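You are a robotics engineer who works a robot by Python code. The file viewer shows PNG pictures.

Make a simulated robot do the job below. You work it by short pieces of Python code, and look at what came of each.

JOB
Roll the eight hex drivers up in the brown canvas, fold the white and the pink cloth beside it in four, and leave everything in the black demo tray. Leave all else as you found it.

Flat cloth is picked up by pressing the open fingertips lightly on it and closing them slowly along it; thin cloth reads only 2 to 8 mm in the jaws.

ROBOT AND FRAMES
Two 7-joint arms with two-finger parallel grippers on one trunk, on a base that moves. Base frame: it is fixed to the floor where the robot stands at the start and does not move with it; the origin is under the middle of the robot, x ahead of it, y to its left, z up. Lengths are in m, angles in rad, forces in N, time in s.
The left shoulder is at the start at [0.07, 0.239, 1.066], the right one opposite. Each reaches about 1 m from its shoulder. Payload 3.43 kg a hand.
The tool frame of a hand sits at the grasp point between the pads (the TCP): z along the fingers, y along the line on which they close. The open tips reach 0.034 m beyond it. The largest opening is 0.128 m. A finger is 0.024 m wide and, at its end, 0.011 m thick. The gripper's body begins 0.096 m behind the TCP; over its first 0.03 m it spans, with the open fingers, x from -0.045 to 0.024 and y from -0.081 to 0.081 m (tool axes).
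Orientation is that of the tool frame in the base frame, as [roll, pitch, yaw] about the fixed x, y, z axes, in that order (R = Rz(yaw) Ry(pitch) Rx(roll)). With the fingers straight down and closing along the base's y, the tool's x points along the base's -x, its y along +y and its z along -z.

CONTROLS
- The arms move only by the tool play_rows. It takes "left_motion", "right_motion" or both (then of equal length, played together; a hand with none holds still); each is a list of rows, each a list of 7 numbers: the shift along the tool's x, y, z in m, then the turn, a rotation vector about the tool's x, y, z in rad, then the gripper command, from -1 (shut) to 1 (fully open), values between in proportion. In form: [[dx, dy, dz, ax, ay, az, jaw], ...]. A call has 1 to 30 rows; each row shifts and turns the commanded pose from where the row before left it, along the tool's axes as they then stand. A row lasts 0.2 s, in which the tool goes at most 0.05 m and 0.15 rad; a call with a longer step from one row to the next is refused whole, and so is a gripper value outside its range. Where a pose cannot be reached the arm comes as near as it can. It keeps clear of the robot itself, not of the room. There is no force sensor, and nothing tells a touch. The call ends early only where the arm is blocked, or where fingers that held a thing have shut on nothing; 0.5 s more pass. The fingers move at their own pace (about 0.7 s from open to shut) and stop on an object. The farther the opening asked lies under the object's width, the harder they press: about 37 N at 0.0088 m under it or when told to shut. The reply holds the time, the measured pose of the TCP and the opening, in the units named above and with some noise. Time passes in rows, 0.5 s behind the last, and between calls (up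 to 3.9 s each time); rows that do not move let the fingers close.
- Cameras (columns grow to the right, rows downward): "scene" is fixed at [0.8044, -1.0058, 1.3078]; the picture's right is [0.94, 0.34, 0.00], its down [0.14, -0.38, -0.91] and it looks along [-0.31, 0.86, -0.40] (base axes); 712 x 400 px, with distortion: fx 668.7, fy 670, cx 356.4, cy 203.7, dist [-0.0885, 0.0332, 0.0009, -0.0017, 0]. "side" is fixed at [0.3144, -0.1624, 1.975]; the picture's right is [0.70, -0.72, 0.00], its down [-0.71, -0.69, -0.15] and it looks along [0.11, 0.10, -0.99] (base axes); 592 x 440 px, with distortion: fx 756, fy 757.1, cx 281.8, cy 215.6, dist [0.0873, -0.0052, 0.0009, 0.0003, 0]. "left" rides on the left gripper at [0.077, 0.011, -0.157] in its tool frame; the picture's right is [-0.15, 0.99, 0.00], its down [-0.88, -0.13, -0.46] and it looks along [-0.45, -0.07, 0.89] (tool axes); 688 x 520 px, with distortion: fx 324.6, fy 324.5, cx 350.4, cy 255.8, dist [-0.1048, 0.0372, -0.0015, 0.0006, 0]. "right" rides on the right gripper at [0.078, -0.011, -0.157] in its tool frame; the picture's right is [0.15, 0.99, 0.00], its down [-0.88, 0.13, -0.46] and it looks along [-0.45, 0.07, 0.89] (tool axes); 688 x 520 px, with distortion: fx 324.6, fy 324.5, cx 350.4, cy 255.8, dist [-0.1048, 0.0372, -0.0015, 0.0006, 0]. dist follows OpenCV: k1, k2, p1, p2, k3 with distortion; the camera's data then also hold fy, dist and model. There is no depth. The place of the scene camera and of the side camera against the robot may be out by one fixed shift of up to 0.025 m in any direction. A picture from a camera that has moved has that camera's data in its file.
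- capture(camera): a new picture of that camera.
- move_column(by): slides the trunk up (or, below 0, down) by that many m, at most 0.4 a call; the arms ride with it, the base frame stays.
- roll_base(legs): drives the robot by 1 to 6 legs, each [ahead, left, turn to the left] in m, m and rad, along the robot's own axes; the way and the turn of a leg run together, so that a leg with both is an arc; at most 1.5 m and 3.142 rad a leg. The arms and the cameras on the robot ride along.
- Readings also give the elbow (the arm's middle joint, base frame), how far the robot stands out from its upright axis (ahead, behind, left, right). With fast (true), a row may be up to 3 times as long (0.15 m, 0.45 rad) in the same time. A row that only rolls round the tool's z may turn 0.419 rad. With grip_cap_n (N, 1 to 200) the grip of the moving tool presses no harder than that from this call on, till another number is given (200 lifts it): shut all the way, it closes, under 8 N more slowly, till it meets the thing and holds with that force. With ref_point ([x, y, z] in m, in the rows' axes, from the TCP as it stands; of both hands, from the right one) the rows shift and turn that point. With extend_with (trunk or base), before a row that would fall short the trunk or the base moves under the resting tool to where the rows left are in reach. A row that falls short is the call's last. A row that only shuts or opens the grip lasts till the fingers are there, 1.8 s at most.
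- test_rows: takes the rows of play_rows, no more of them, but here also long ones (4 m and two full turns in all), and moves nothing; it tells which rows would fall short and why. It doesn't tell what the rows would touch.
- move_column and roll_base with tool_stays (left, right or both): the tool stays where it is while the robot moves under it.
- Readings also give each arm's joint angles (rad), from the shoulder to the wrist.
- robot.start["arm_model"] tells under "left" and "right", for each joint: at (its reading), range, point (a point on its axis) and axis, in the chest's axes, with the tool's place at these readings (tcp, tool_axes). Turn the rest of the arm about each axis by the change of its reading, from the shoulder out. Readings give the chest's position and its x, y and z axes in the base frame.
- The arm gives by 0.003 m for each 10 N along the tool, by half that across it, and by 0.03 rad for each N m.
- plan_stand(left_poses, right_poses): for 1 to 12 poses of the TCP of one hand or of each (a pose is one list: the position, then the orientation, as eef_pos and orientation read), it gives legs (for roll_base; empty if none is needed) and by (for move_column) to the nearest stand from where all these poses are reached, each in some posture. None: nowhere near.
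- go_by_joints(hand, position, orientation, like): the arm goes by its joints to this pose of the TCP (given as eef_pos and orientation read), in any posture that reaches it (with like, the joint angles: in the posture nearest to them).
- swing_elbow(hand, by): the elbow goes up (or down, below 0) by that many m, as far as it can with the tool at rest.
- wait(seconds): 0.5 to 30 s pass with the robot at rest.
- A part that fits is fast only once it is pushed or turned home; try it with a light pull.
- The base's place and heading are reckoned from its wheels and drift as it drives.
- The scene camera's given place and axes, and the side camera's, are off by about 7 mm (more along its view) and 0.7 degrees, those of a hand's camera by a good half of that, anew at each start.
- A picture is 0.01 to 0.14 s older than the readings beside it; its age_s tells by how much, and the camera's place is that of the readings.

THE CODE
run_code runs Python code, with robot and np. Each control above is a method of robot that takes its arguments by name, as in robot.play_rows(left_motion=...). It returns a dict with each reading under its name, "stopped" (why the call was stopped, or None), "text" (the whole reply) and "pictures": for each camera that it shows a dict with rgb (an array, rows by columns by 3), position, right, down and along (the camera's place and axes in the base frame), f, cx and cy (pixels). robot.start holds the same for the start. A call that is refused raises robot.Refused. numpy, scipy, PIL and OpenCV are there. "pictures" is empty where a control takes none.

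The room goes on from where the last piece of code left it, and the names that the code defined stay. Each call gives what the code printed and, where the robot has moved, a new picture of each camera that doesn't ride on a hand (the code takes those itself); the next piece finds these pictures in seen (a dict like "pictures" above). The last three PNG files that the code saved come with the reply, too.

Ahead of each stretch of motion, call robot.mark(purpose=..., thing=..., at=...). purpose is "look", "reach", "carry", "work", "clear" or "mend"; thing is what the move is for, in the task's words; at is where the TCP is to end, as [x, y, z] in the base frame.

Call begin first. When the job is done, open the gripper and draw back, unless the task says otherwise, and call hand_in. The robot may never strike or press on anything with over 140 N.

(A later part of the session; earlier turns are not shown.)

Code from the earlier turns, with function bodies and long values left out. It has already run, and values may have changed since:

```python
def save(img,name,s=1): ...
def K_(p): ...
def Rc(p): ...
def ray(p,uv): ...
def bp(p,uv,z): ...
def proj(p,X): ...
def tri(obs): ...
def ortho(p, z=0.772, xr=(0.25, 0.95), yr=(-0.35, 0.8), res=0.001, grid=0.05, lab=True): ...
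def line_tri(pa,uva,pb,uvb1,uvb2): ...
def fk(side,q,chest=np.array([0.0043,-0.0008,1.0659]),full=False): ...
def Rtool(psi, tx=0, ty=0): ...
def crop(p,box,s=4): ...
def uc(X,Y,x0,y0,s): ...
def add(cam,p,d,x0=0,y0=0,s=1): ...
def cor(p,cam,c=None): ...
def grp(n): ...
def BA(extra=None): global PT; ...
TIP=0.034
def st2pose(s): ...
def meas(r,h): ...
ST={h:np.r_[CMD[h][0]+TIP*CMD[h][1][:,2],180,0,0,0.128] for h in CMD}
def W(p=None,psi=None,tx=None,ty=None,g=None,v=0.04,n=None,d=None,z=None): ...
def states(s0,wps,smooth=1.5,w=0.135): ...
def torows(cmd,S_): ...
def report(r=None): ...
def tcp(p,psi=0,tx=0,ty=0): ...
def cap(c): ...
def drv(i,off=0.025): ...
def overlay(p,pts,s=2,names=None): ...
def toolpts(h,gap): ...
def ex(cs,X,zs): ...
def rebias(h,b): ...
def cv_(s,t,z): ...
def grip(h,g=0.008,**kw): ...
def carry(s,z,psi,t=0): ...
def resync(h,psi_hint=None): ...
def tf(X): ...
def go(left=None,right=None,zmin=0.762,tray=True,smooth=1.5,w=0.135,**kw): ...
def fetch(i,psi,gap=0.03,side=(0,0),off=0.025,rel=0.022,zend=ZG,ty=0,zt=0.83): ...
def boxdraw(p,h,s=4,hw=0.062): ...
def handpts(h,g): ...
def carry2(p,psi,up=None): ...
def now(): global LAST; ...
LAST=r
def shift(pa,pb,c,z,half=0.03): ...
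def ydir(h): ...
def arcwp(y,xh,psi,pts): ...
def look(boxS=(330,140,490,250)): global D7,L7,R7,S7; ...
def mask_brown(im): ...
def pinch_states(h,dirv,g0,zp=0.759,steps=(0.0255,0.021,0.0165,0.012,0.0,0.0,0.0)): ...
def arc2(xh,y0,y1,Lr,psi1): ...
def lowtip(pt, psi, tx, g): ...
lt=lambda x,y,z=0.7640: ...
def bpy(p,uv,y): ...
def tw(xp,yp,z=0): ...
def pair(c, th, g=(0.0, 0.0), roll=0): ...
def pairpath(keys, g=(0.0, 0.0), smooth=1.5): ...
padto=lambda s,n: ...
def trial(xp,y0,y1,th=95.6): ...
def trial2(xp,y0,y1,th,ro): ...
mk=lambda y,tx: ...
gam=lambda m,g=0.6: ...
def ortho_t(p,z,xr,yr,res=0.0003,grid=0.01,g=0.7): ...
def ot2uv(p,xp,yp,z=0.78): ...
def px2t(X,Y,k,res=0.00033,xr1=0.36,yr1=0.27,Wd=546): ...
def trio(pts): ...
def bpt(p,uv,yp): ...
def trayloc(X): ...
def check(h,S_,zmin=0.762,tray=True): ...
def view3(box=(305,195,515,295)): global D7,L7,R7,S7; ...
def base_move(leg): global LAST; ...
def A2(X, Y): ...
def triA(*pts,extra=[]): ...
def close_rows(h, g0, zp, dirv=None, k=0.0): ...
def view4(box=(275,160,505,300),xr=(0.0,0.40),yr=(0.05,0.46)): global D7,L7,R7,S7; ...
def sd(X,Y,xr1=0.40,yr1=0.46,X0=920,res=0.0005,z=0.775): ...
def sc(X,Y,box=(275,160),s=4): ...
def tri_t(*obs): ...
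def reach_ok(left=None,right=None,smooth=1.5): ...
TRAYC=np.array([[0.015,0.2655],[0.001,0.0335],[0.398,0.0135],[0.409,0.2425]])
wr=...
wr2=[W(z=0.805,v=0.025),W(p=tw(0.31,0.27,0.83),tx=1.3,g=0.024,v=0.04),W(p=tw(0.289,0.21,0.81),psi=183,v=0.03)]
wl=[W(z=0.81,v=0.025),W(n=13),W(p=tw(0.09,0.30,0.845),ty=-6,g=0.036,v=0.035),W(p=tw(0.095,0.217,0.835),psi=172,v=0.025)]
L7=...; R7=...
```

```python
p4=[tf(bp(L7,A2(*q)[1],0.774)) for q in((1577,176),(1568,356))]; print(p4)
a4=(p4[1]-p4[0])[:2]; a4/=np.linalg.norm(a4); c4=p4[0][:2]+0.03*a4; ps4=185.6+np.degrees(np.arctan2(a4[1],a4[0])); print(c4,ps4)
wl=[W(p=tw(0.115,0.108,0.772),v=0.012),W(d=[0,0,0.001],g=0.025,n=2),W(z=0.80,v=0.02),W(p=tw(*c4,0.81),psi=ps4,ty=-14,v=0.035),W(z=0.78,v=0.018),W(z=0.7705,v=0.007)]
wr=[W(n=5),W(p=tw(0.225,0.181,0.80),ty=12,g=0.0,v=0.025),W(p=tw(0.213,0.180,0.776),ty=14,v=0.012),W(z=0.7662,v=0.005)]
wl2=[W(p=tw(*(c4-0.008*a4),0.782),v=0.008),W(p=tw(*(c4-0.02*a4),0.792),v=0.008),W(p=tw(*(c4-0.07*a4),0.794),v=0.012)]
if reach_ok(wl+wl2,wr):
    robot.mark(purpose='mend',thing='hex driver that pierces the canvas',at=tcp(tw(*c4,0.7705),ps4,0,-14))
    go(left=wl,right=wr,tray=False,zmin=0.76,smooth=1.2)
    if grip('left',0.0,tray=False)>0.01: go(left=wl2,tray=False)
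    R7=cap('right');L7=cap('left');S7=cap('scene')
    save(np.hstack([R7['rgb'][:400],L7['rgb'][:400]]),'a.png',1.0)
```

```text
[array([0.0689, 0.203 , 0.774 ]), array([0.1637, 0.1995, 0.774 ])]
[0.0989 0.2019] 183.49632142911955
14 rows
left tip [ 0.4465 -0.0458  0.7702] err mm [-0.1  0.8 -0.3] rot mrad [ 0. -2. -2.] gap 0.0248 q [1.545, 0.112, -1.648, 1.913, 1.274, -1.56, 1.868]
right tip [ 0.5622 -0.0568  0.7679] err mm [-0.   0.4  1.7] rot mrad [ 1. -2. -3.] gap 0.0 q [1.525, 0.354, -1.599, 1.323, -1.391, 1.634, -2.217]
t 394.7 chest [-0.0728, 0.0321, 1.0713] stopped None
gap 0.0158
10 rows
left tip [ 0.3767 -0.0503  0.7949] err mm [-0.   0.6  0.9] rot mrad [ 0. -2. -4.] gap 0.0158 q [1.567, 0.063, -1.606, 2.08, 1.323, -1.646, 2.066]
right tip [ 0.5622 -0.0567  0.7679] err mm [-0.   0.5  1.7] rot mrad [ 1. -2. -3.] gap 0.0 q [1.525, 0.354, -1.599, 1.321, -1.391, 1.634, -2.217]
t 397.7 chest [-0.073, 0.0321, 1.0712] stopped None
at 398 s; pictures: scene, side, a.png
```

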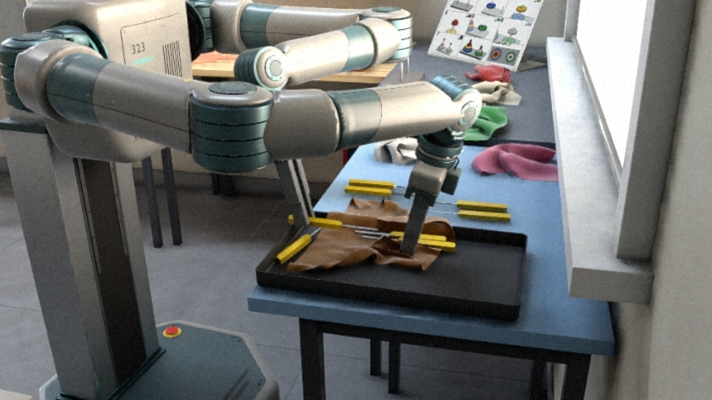

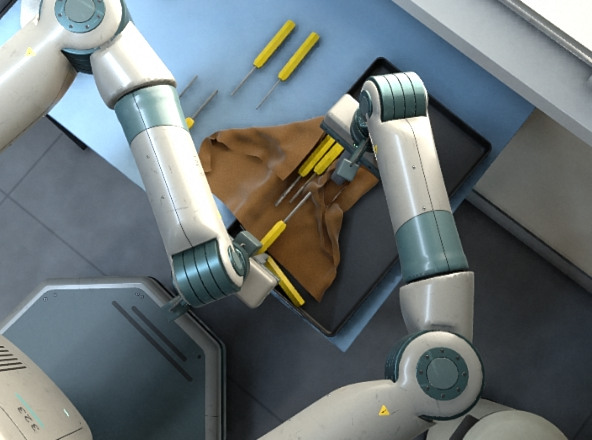

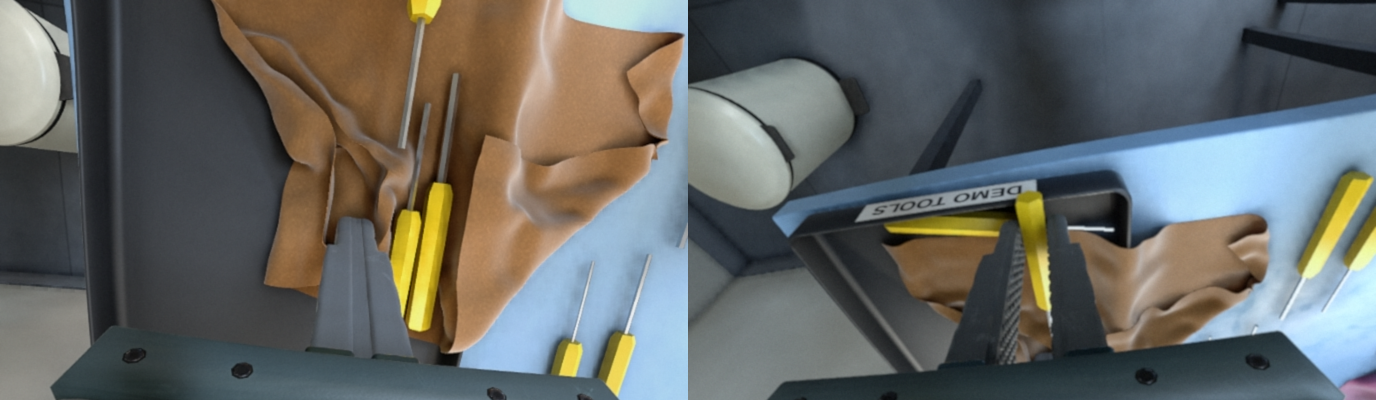

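```python
cB=np.array([0.288,0.2102])
wl=[W(p=tw(*(c4-0.09*a4),0.797),v=0.012),W(p=tw(0.01,0.24,0.83),v=0.025),W(p=tw(0.085,0.48,0.82),psi=185.6,v=0.04),W(p=tw(0.09,0.505,0.785),v=0.02),W(z=0.766,v=0.01),W(d=[0,0,0.001],g=0.027,n=2),W(z=0.81,v=0.025)]
wr=[W(n=2.5),W(z=0.80,v=0.02),W(p=tw(*cB,0.815),psi=183.5,ty=-13,g=0.024,v=0.025),W(z=0.785,v=0.018),W(z=0.7705,v=0.007)]
wr2=[W(z=0.80,v=0.018),W(p=tw(0.31,0.26,0.825),v=0.03),W(p=tw(0.355,0.42,0.815),psi=185.6,tx=6,v=0.04),W(p=tw(0.355,0.435,0.785),v=0.02),W(z=0.7675,v=0.01),W(d=[0,0,0.001],g=0.026,n=2),W(z=0.805,v=0.025),W(p=tw(0.30,0.28,0.835),tx=1.3,g=0.024,v=0.04),W(p=tw(0.272,0.232,0.815),v=0.03)]
if reach_ok(wl,wr+wr2):
    robot.mark(purpose='mend',thing='hex drivers on the canvas',at=tcp(tw(*cB,0.7705),183.5,1.3,-13))
    go(left=wl,right=wr,tray=False,zmin=0.76,smooth=1.2,quiet=True)
    if grip('right',0.0,tray=False)>0.01:
        robot.mark(purpose='mend',thing='hex driver',at=tcp(tw(0.355,0.435,0.7675),185.6,6,-13))
        go(right=wr2,tray=False,smooth=1.2,zmin=0.7605)
    R7=cap('right');L7=cap('left');S7=cap('scene');D7=cap('side')
    save(np.hstack([ortho_t(R7,0.773,(0.13,0.32),(0.10,0.29),res=0.00025,grid=0.01),ortho_t(D7,0.77,(0.0,0.38),(0.04,0.42),res=0.0005,grid=0.02)]),'c.png')
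```

```text
gap 0.0158
22 rows
left tip [0.4083 0.2553 0.809 ] err mm [ 0.1  1.1 -1. ] rot mrad [-0. -3.  0.] gap 0.0257 q [1.574, 0.897, -1.574, 2.407, 1.319, -1.548, 1.604]
right tip [0.6158 0.0004 0.8143] err mm [-0.1  0.  -0.7] rot mrad [ 3. -1.  5.] gap 0.0248 q [1.63, 0.335, -1.642, 1.569, -1.724, 1.419, -1.986]
t 408.1 chest [-0.0728, 0.0337, 1.0729] stopped None
at 408 s; pictures: scene, side, c.png
```

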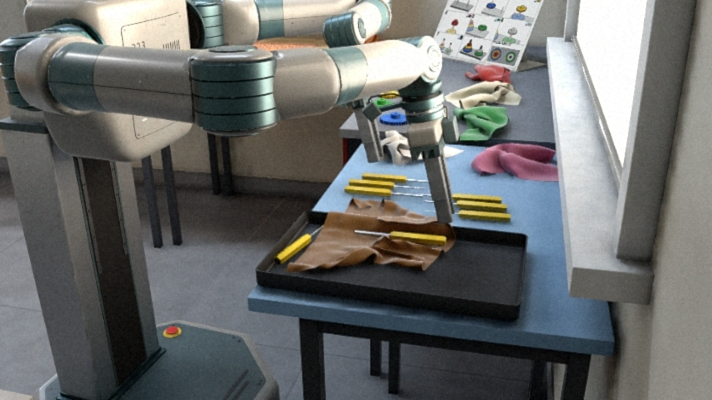

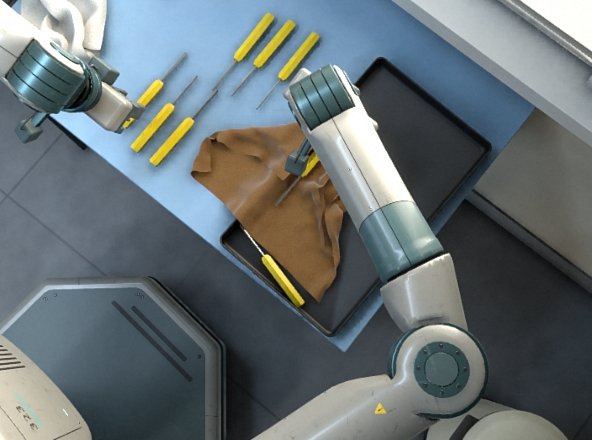

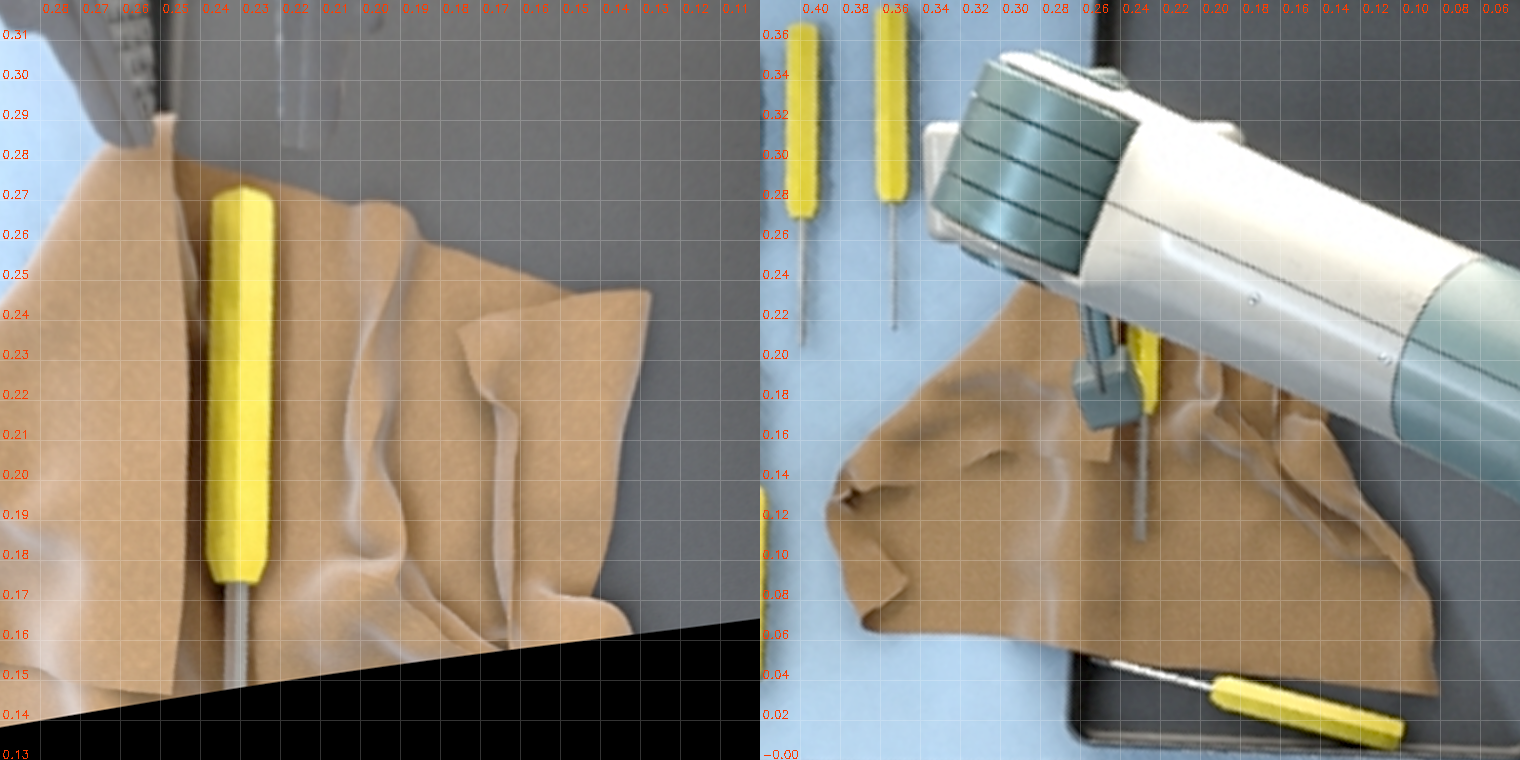

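```python
cB=np.array([0.262,0.2245])
wr=[W(p=tw(*cB,0.795),psi=184,tx=1.3,g=0.024,v=0.015),W(z=0.772,v=0.007)]
wr2=[W(p=tw(0.264,0.22,0.80),v=0.015),W(p=tw(0.29,0.27,0.83),v=0.03),W(p=tw(0.35,0.45,0.815),psi=185.6,tx=10,v=0.04),W(p=tw(0.352,0.47,0.785),v=0.02),W(z=0.7685,v=0.01),W(d=[0,0,0.001],g=0.026,n=2),W(z=0.81,v=0.025),W(p=tw(0.26,0.25,0.84),tx=2,ty=0,g=0.024,v=0.045),W(p=tw(0.21,0.156,0.81),tx=-1,ty=8,v=0.035)]
wl=[W(n=19),W(p=tw(0.06,0.20,0.85),psi=150,ty=-10,g=0.03,v=0.045),W(p=tw(0.055,0.095,0.805),psi=140,ty=0,v=0.035)]
if reach_ok(wl,wr+wr2):
    robot.mark(purpose='mend',thing='hex driver',at=tcp(tw(*cB,0.772),184,1.3,-13))
    go(right=wr,tray=False,zmin=0.76,smooth=1.2)
    if grip('right',0.0,tray=False)>0.01:
        robot.mark(purpose='mend',thing='hex driver',at=tcp(tw(0.352,0.47,0.7685),185.6,10,-13))
        go(left=wl,right=wr2,tray=False,smooth=1.2,zmin=0.7605)
    R7=cap('right');L7=cap('left');S7=cap('scene');D7=cap('side')
    save(np.hstack([ortho_t(R7,0.769,(0.11,0.30),(0.07,0.26),res=0.00025,grid=0.01),ortho_t(L7,0.766,(-0.01,0.18),(0.02,0.21),res=0.00025,grid=0.01)]),'c.png')
```

```text
7 rows
left tip [0.4083 0.2552 0.809 ] err mm [ 0.1  1.  -1. ] rot mrad [-0. -3.  0.] gap 0.0257 q [1.574, 0.897, -1.574, 2.407, 1.319, -1.55, 1.604]
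right tip [ 0.6068 -0.0076  0.7711] err mm [ 0.   0.7 -0.9] rot mrad [-3. -4. -0.] gap 0.0218 q [1.576, 0.354, -1.676, 1.611, -1.792, 1.379, -1.918]
t 410.2 chest [-0.0728, 0.0337, 1.0729] stopped None
gap 0.0158
31 rows
left tip [ 0.4134 -0.1564  0.805 ] err mm [0.1 0.9 0. ] rot mrad [-0. -1.  4.] gap 0.0287 q [1.576, -0.138, -1.545, 1.546, 1.567, -1.592, 0.984]
right tip [ 0.5618 -0.0814  0.8094] err mm [ 0.2 -0.  -0.6] rot mrad [ 3. -0. -0.] gap 0.0261 q [1.595, 0.428, -1.573, 1.471, -1.44, 1.66, -2.183]
t 418.8 chest [-0.0723, 0.0316, 1.066] stopped None
at 419 s; pictures: scene, side, c.png
```

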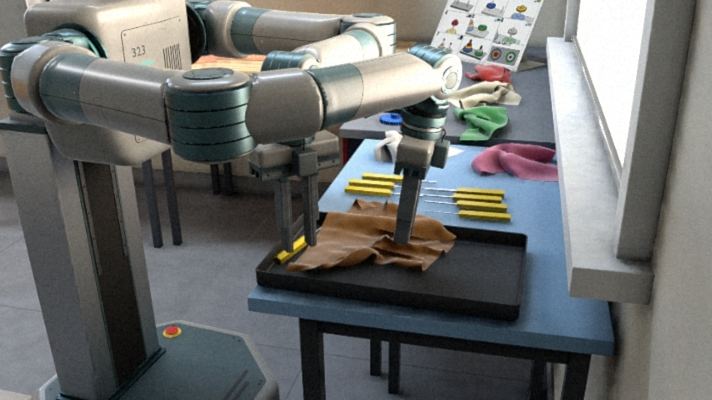

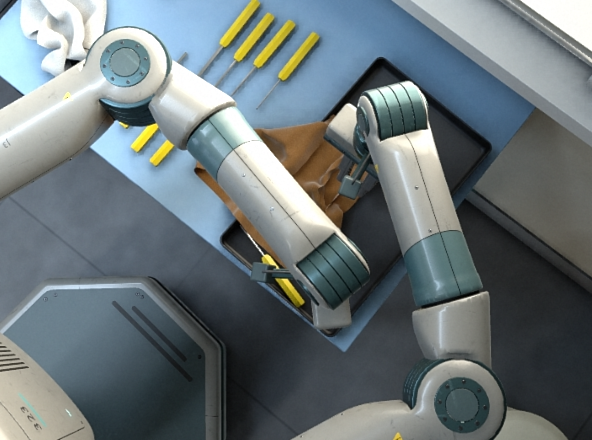

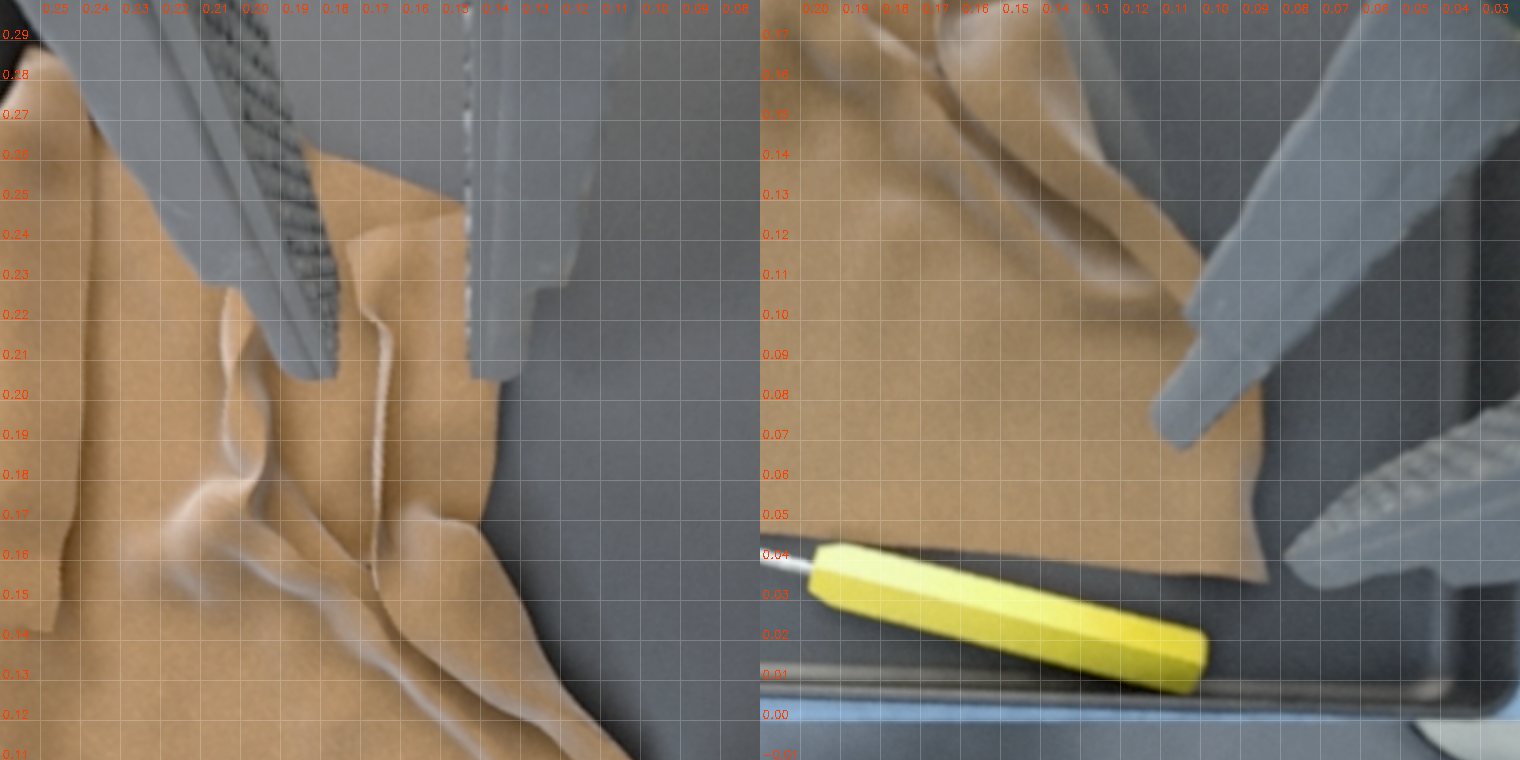

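```python
cL=np.array([0.0515,0.0995]); cR=np.array([0.209,0.1565])
upL=[W(p=tw(0.06,0.12,0.82),v=0.02),W(p=tw(0.076,0.22,0.95),psi=160,ty=-14,v=0.04),W(p=tw(0.076,0.37,1.125),psi=175,ty=-22,v=0.04)]
upR=[W(p=tw(0.225,0.145,0.82),v=0.02),W(p=tw(0.258,0.215,0.95),ty=-2,v=0.04),W(p=tw(0.262,0.36,1.125),ty=-18,v=0.04)]
def timed(h,keys,smooth=1.5):
    # keys: list of (W-dict, rows); same timing for both hands
    return states(ST[h],[dict(k,n=n,v=10.) for k,n in keys],smooth,w=10.)
sl_=timed('left',list(zip([W(p=tw(*cL,0.765),psi=140)]+upL,[2,3,4.5,6]))); sr_=timed('right',list(zip([W(p=tw(*cR,0.77))]+upR,[2,3,4.5,6])))
print(reach_ok(sl_,sr_))
```

```text
True
at 419 s; pictures: scene, side
```

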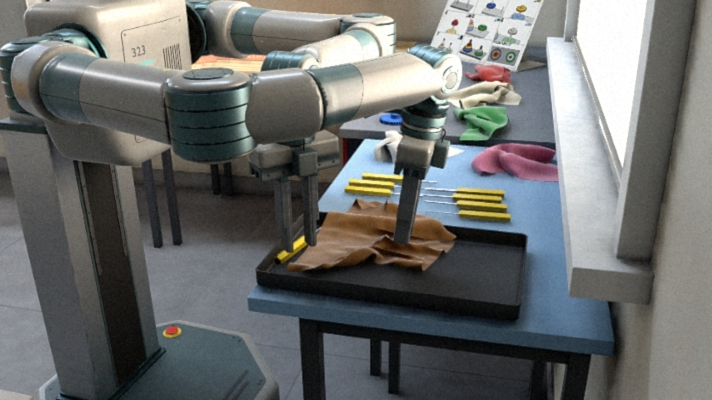

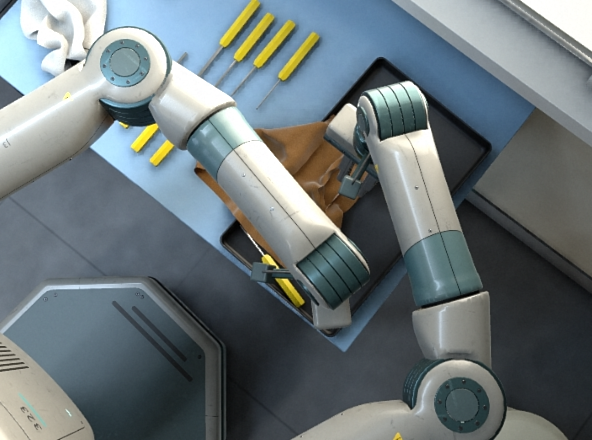

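```python
robot.mark(purpose='mend',thing='brown canvas',at=tcp(tw(*cR,0.77),185.6,-1,8))
go(left=[W(p=tw(*cL,0.772),g=0.03,v=0.015),W(z=0.763,v=0.005)],right=[W(p=tw(*cR,0.78),psi=184,g=0.021,v=0.014),W(z=0.7697,v=0.005)],tray=False,zmin=0.757,quiet=True)
cl=close_rows('left',0.03,0.763); cr=padto(close_rows('right',0.021,0.7697),len(cl))
r=go(left=cl,right=cr,tray=False,zmin=0.757)
upL=[W(p=tw(0.06,0.12,0.82)),W(p=tw(0.076,0.22,0.95),psi=142,ty=-12),W(p=tw(0.076,0.37,1.125),psi=145,ty=-20)]
sl_=timed('left',list(zip(upL,[3,4.5,6]))); sr_=timed('right',list(zip(upR,[3,4.5,6])))
if min(r['left_finger_gap'],r['right_finger_gap'])>0.0008 and reach_ok(sl_,sr_):
    robot.mark(purpose='mend',thing='brown canvas',at=tcp(tw(0.262,0.36,1.125),184,-1,-18))
    go(left=sl_,right=sr_,tray=False,zmin=0.757)
R7=cap('right');L7=cap('left');S7=cap('scene');D7=cap('side')
save(np.hstack([R7['rgb'],L7['rgb']]),'a.png',1.0); save(gam(crop(S7,(300,0,520,260),3)),'b.png')
```

```text
7 rows
left tip [ 0.4104 -0.1515  0.7651] err mm [0.1 0.4 1.5] rot mrad [-2.  4.  4.] gap 0.0013 q [1.532, -0.126, -1.6, 1.564, 1.531, -1.541, 0.99]
right tip [ 0.5607 -0.0802  0.7695] err mm [ 0.2 -0.2 -0.8] rot mrad [-1.  0.  2.] gap 0.0 q [1.545, 0.421, -1.595, 1.466, -1.482, 1.62, -2.161]
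t 427.9 chest [-0.0727, 0.0315, 1.064] stopped None
at 428 s; pictures: scene, side, a.png, b.png
```

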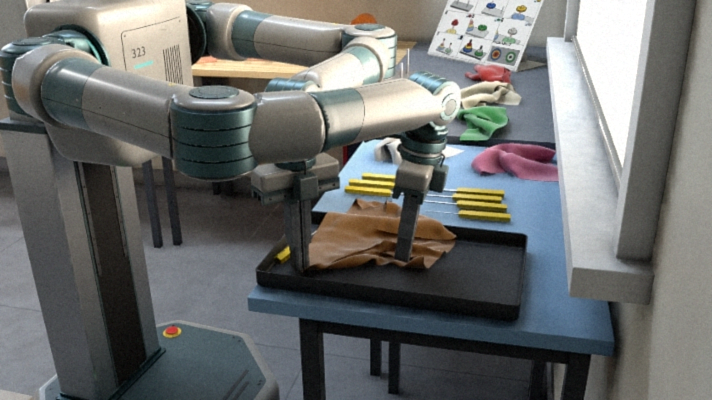

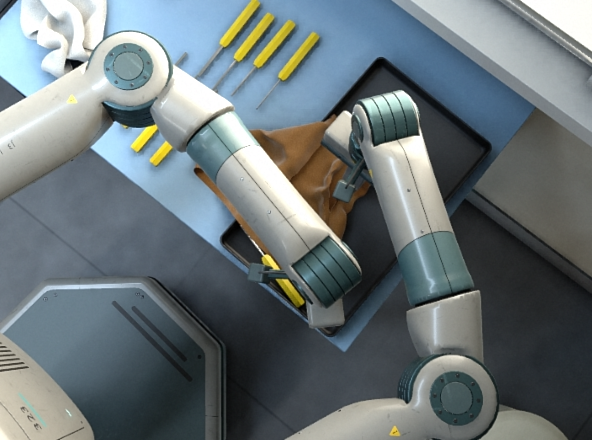

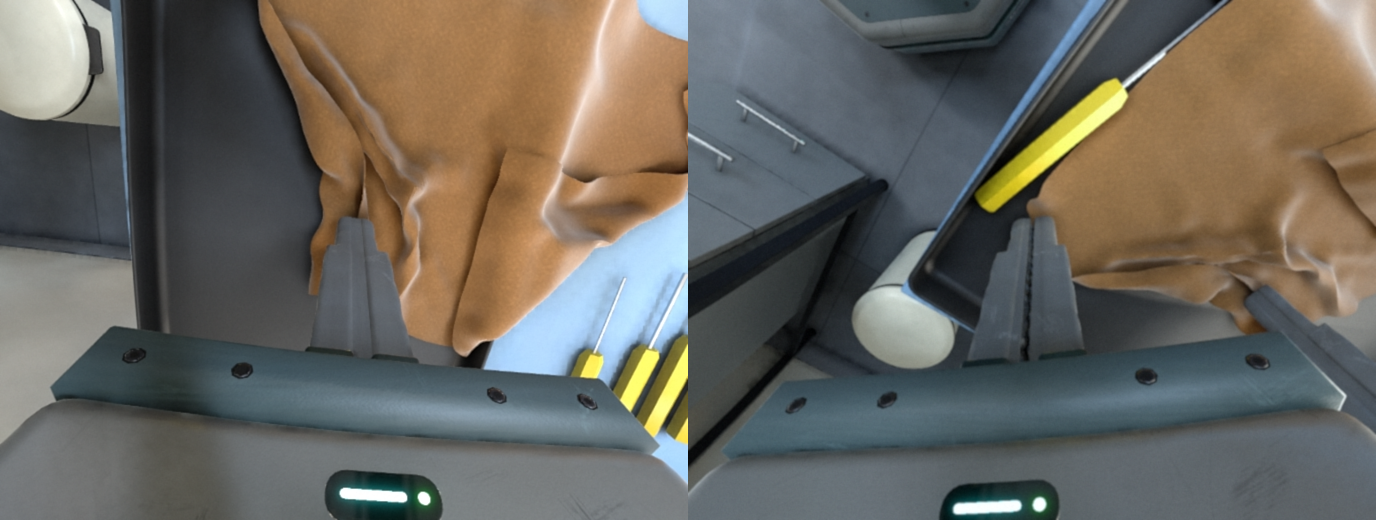

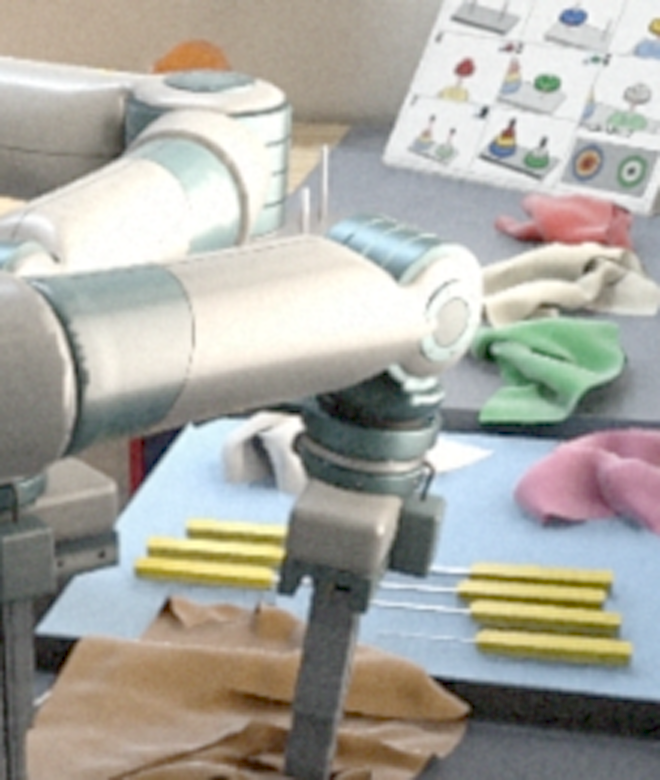

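```python
go(left=[W(d=[0.002,0.003,0.03],v=0.012)],right=[W(d=[0.0,0.0,0.026],v=0.011)],tray=False,zmin=0.757)
R7=cap('right');L7=cap('left');S7=cap('scene');D7=cap('side')
save(np.hstack([gam(crop(R7,(230,40,500,330),2.5)),gam(crop(S7,(340,205,470,290),725/85))[:725]]),'a.png')
```

```text
5 rows
left tip [ 0.4129 -0.1481  0.7937] err mm [0.6 0.8 0.1] rot mrad [1. 4. 4.] gap 0.001 q [1.569, -0.119, -1.562, 1.569, 1.567, -1.576, 0.986]
right tip [ 0.5611 -0.0801  0.7955] err mm [ 0.7 -0.1 -0.8] rot mrad [-1.  2.  2.] gap 0.0 q [1.578, 0.422, -1.578, 1.47, -1.456, 1.653, -2.157]
t 429.3 chest [-0.0723, 0.0315, 1.064] stopped None
at 429 s; pictures: scene, side, a.png
```

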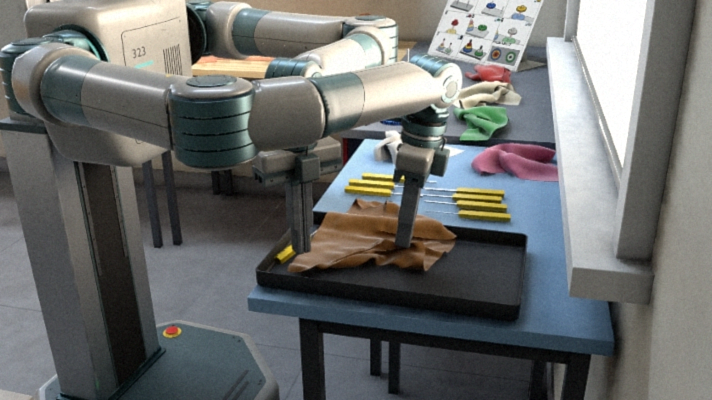

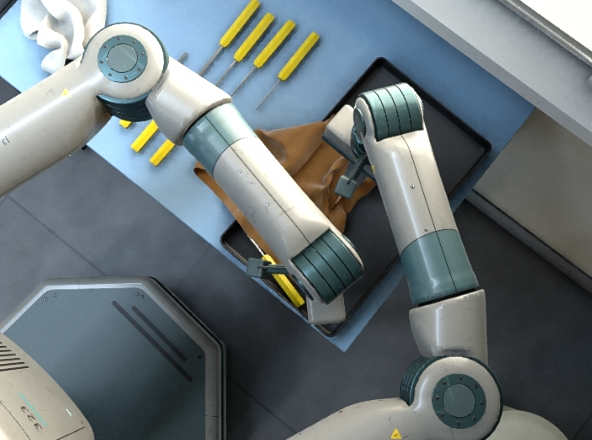

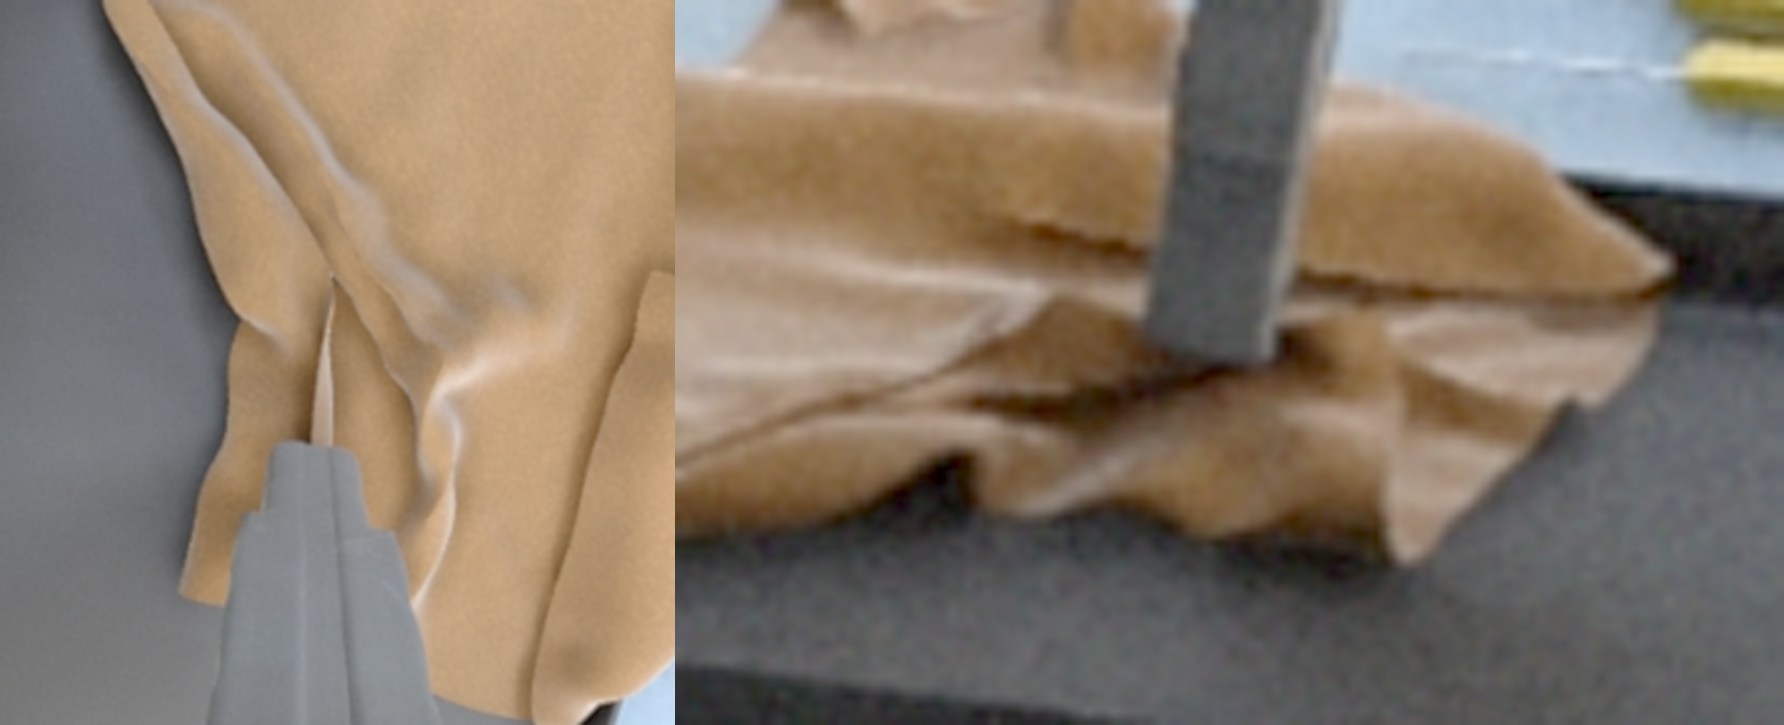

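```python
save(np.hstack([gam(crop(L7,(230,60,520,350),2.5)),gam(crop(S7,(265,205,365,290),725/85))[:725]]),'a.png')
```

```text
at 429 s; pictures: a.png
```

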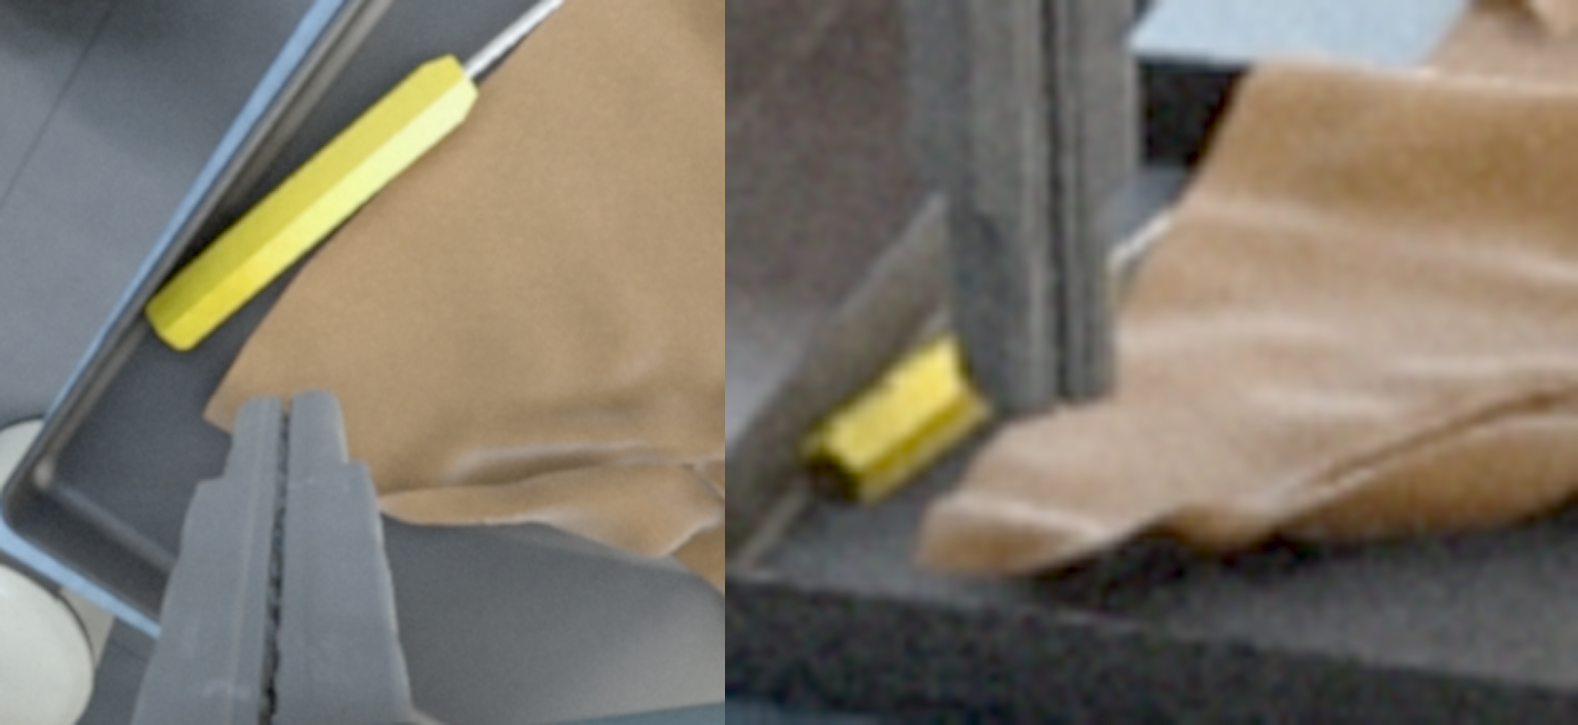

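```python
Xc=tf(bp(L7,uc(205,415,230,60,2.5),0.766)); print('corner',Xc)
cL=np.array([Xc[0]+0.021,Xc[1]+0.012])
robot.mark(purpose='mend',thing='corner of the brown canvas',at=tcp(tw(*cL,0.763),98))
wl=[W(p=tw(*cL,0.785),psi=98,g=0.032,v=0.012),W(z=0.77,v=0.01),W(z=0.7628,v=0.005)]; wr=[W(d=[0.016,0,0.0],ty=12,n=4)]
if reach_ok(wl,wr):
    go(left=wl,right=wr,tray=False,zmin=0.757,quiet=True)
    r=go(left=close_rows('left',0.032,0.7628),tray=False,zmin=0.757)
    go(left=[W(d=[0.004,0.012,0.045],v=0.014)],right=[W(d=[0.005,-0.005,0.015],n=3)],tray=False,zmin=0.757,quiet=True)
R7=cap('right');L7=cap('left');S7=cap('scene');D7=cap('side')
save(gam(crop(S7,(265,190,475,290),5)),'a.png')
```

```text
corner [0.0367 0.0855 0.766 ]
8 rows
left tip [ 0.417  -0.1537  0.7652] err mm [-0.3  0.6  1.8] rot mrad [-1.  3. -3.] gap 0.0017 q [1.532, -0.131, -1.6, 1.536, 1.531, -1.541, 0.23]
right tip [ 0.5765 -0.0805  0.7961] err mm [-0.  -0.4 -0.2] rot mrad [-3. -2.  3.] gap 0.0 q [1.571, 0.372, -1.576, 1.318, -1.415, 1.7, -2.251]
t 439.8 chest [-0.0727, 0.0316, 1.065] stopped None
at 441 s; pictures: scene, side, a.png
```

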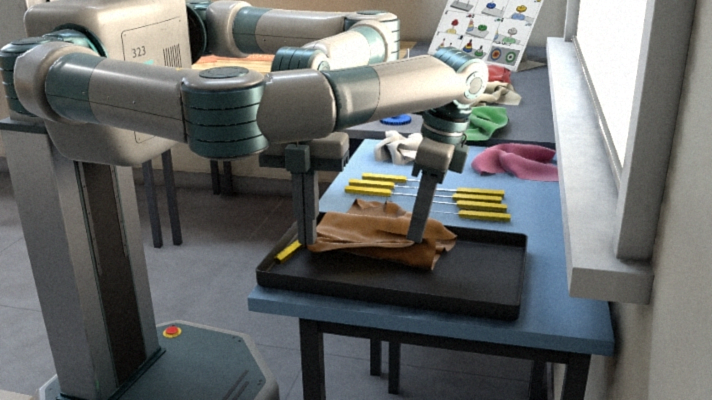

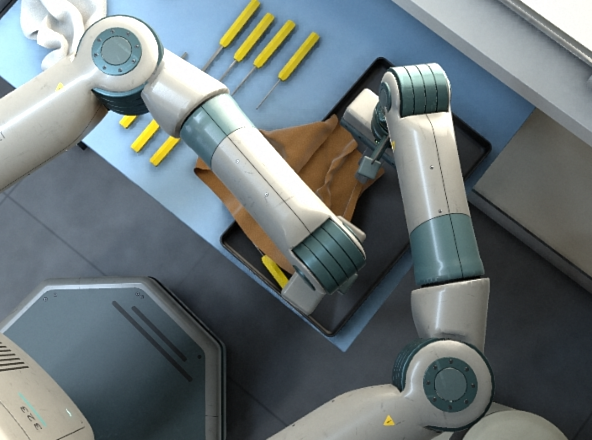

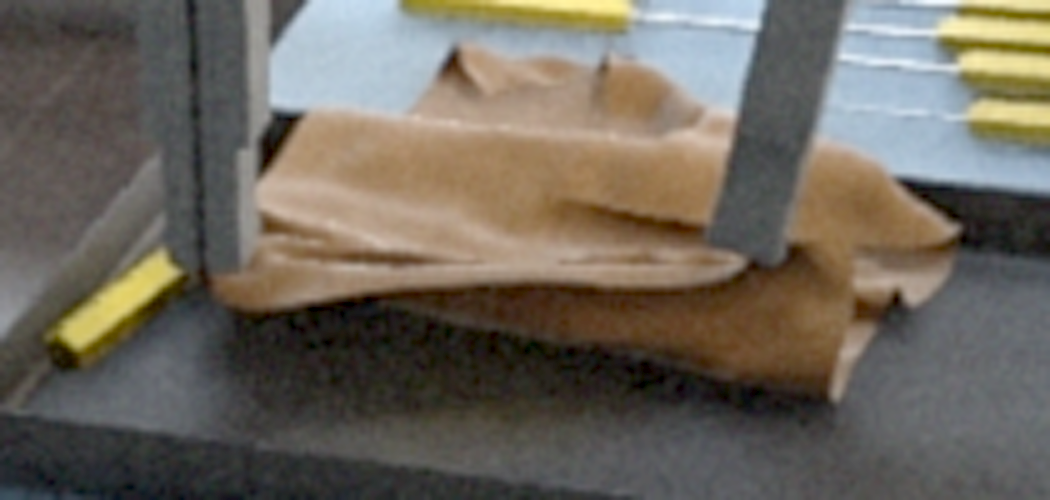

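```python
print(tf(ST['left'][:3]),tf(ST['right'][:3]))
upL=[W(p=tw(0.074,0.16,0.87),ty=-6),W(p=tw(0.08,0.25,0.98),ty=-14),W(p=tw(0.085,0.375,1.12),ty=-20)]
upR=[W(p=tw(0.248,0.175,0.87),ty=6),W(p=tw(0.256,0.245,0.98),ty=-3),W(p=tw(0.261,0.365,1.12),ty=-14)]
sl_=timed('left',list(zip(upL,[3,4,5]))); sr_=timed('right',list(zip(upR,[3,4,5])))
if reach_ok(sl_,sr_):
    robot.mark(purpose='mend',thing='brown canvas',at=tcp(tw(0.261,0.365,1.12),184,-1,-14))
    go(left=sl_,right=sr_,tray=False,zmin=0.757)
    R7=cap('right');L7=cap('left');S7=cap('scene');D7=cap('side')
    save(gam(crop(S7,(300,0,520,260),3)),'b.png')
```

```text
[0.0646 0.1091 0.8084] [0.2294 0.1506 0.8113]
14 rows
left tip [0.4148 0.1256 1.12  ] err mm [-1.1  1.3 -0. ] rot mrad [-2. -2.  5.] gap 0.0017 q [2.183, 0.506, -1.379, 2.009, 1.915, -1.749, 0.127]
right tip [0.5916 0.1312 1.1197] err mm [-0.3 -0.2 -0.3] rot mrad [-1. -1. -5.] gap 0.0 q [2.054, -0.068, -1.449, 1.0, -1.436, 1.803, -2.108]
t 445.3 chest [-0.0729, 0.0336, 1.0661] stopped None
at 447 s; pictures: scene, side, b.png
```

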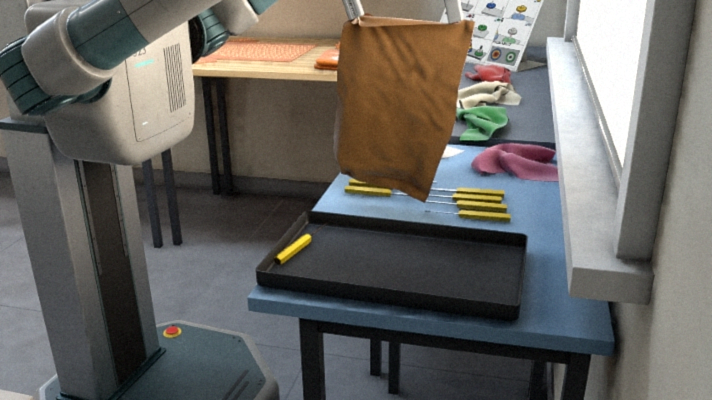

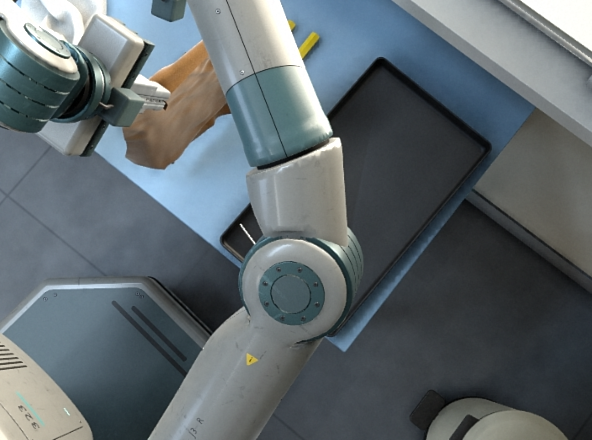

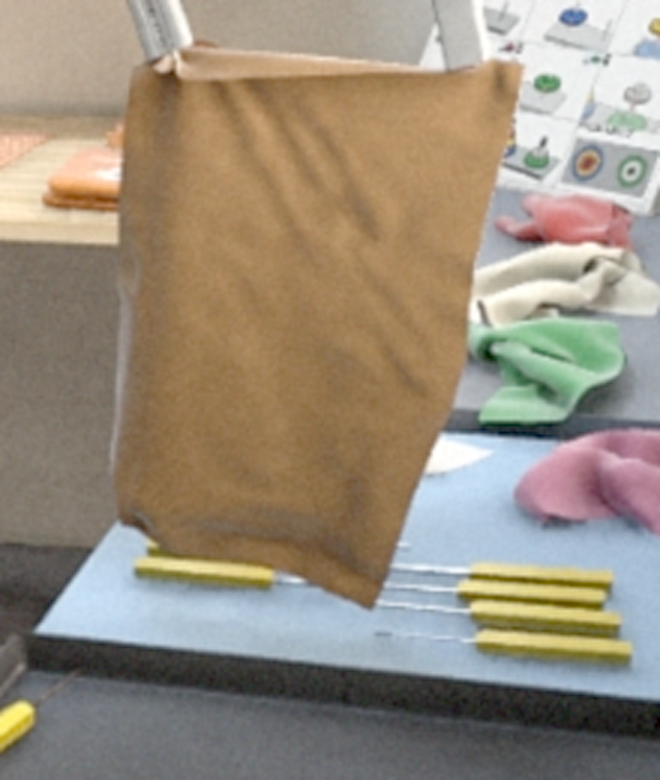

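```python
import inspect
report()
print(ST)
view4()
```

```text
left tip [0.4148 0.1256 1.12  ] err mm [-1.1  1.3 -0. ] rot mrad [-2. -2.  5.] gap 0.0017 q [2.183, 0.506, -1.379, 2.009, 1.915, -1.749, 0.127]
right tip [0.5916 0.1312 1.1197] err mm [-0.3 -0.2 -0.3] rot mrad [-1. -1. -5.] gap 0.0 q [2.054, -0.068, -1.449, 1.0, -1.436, 1.803, -2.108]
t 445.3 chest [-0.0729, 0.0336, 1.0661] stopped None
{'left': array([  0.4158,   0.1243,   1.12  ,  98.    ,  -0.1531, -20.    ,   0.    ]), 'right': array([  0.5919,   0.1315,   1.12  , 184.    ,  -1.    , -14.    ,   0.    ])}
at 448 s; pictures: a.png, b.png
```

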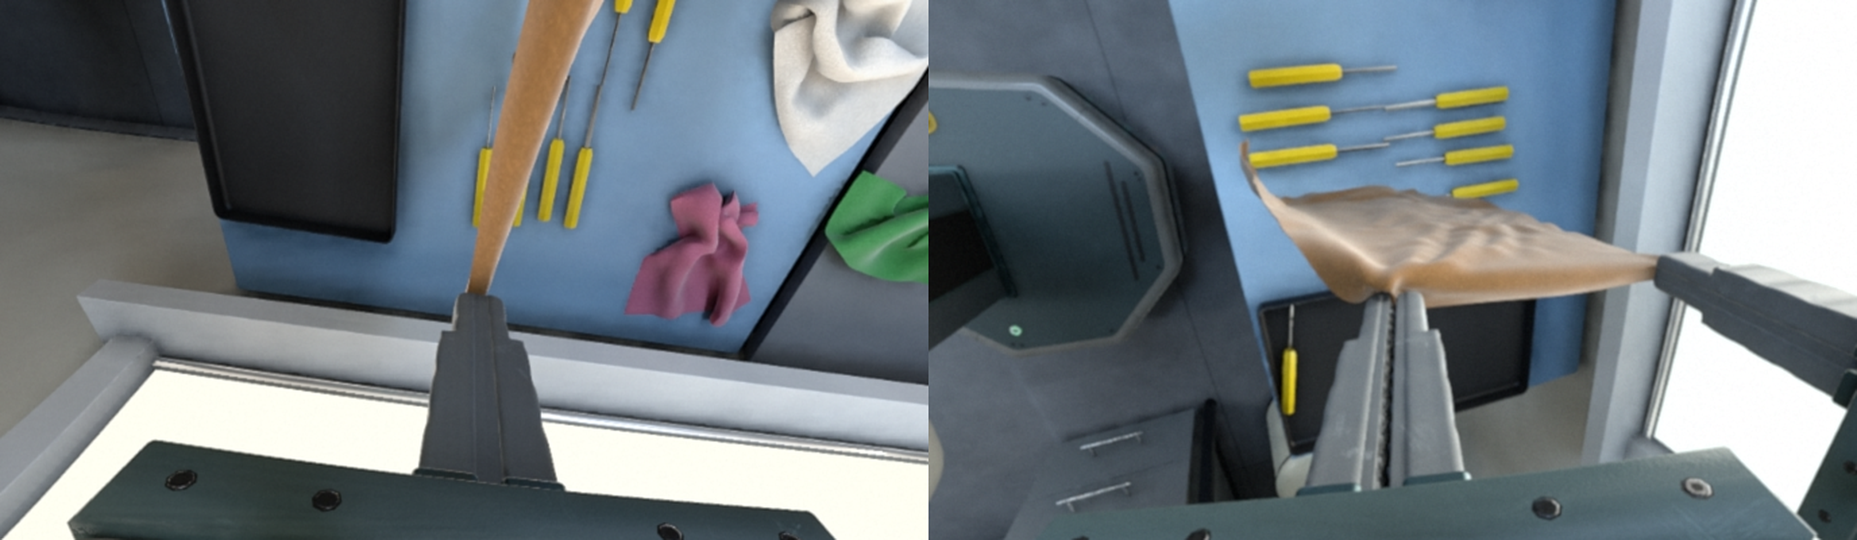

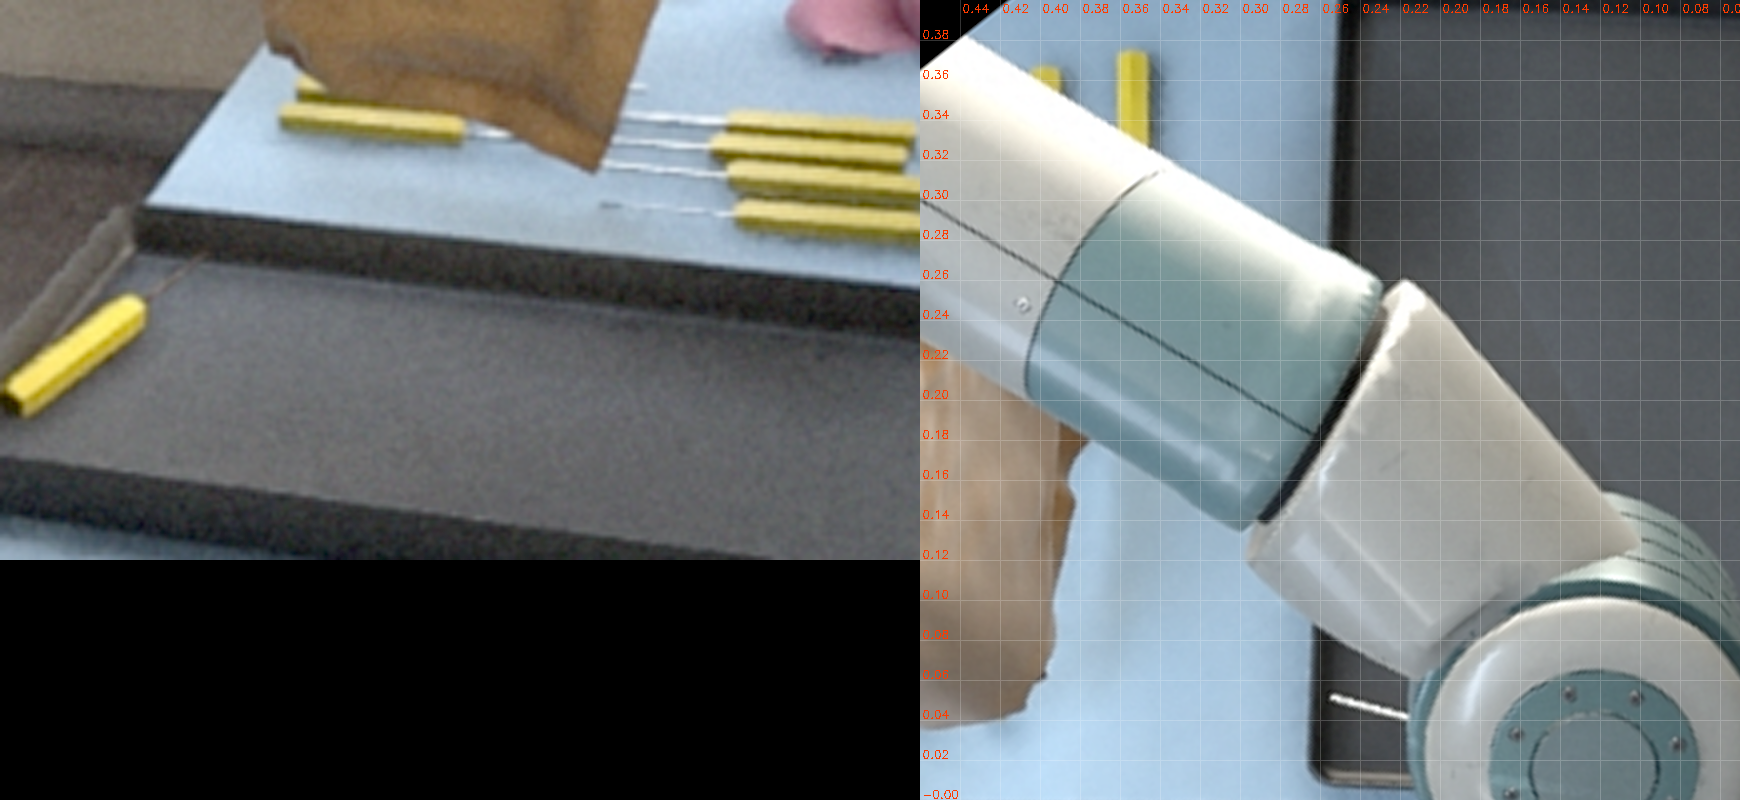

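```python
print(TRAYC, TIP)
save(gam(S7['rgb']),'a.png',2.2); save(gam(D7['rgb']),'b.png',2)
```

```text
[[0.015  0.2655]
 [0.001  0.0335]
 [0.398  0.0135]
 [0.409  0.2425]] 0.034
at 448 s; pictures: a.png, b.png
```

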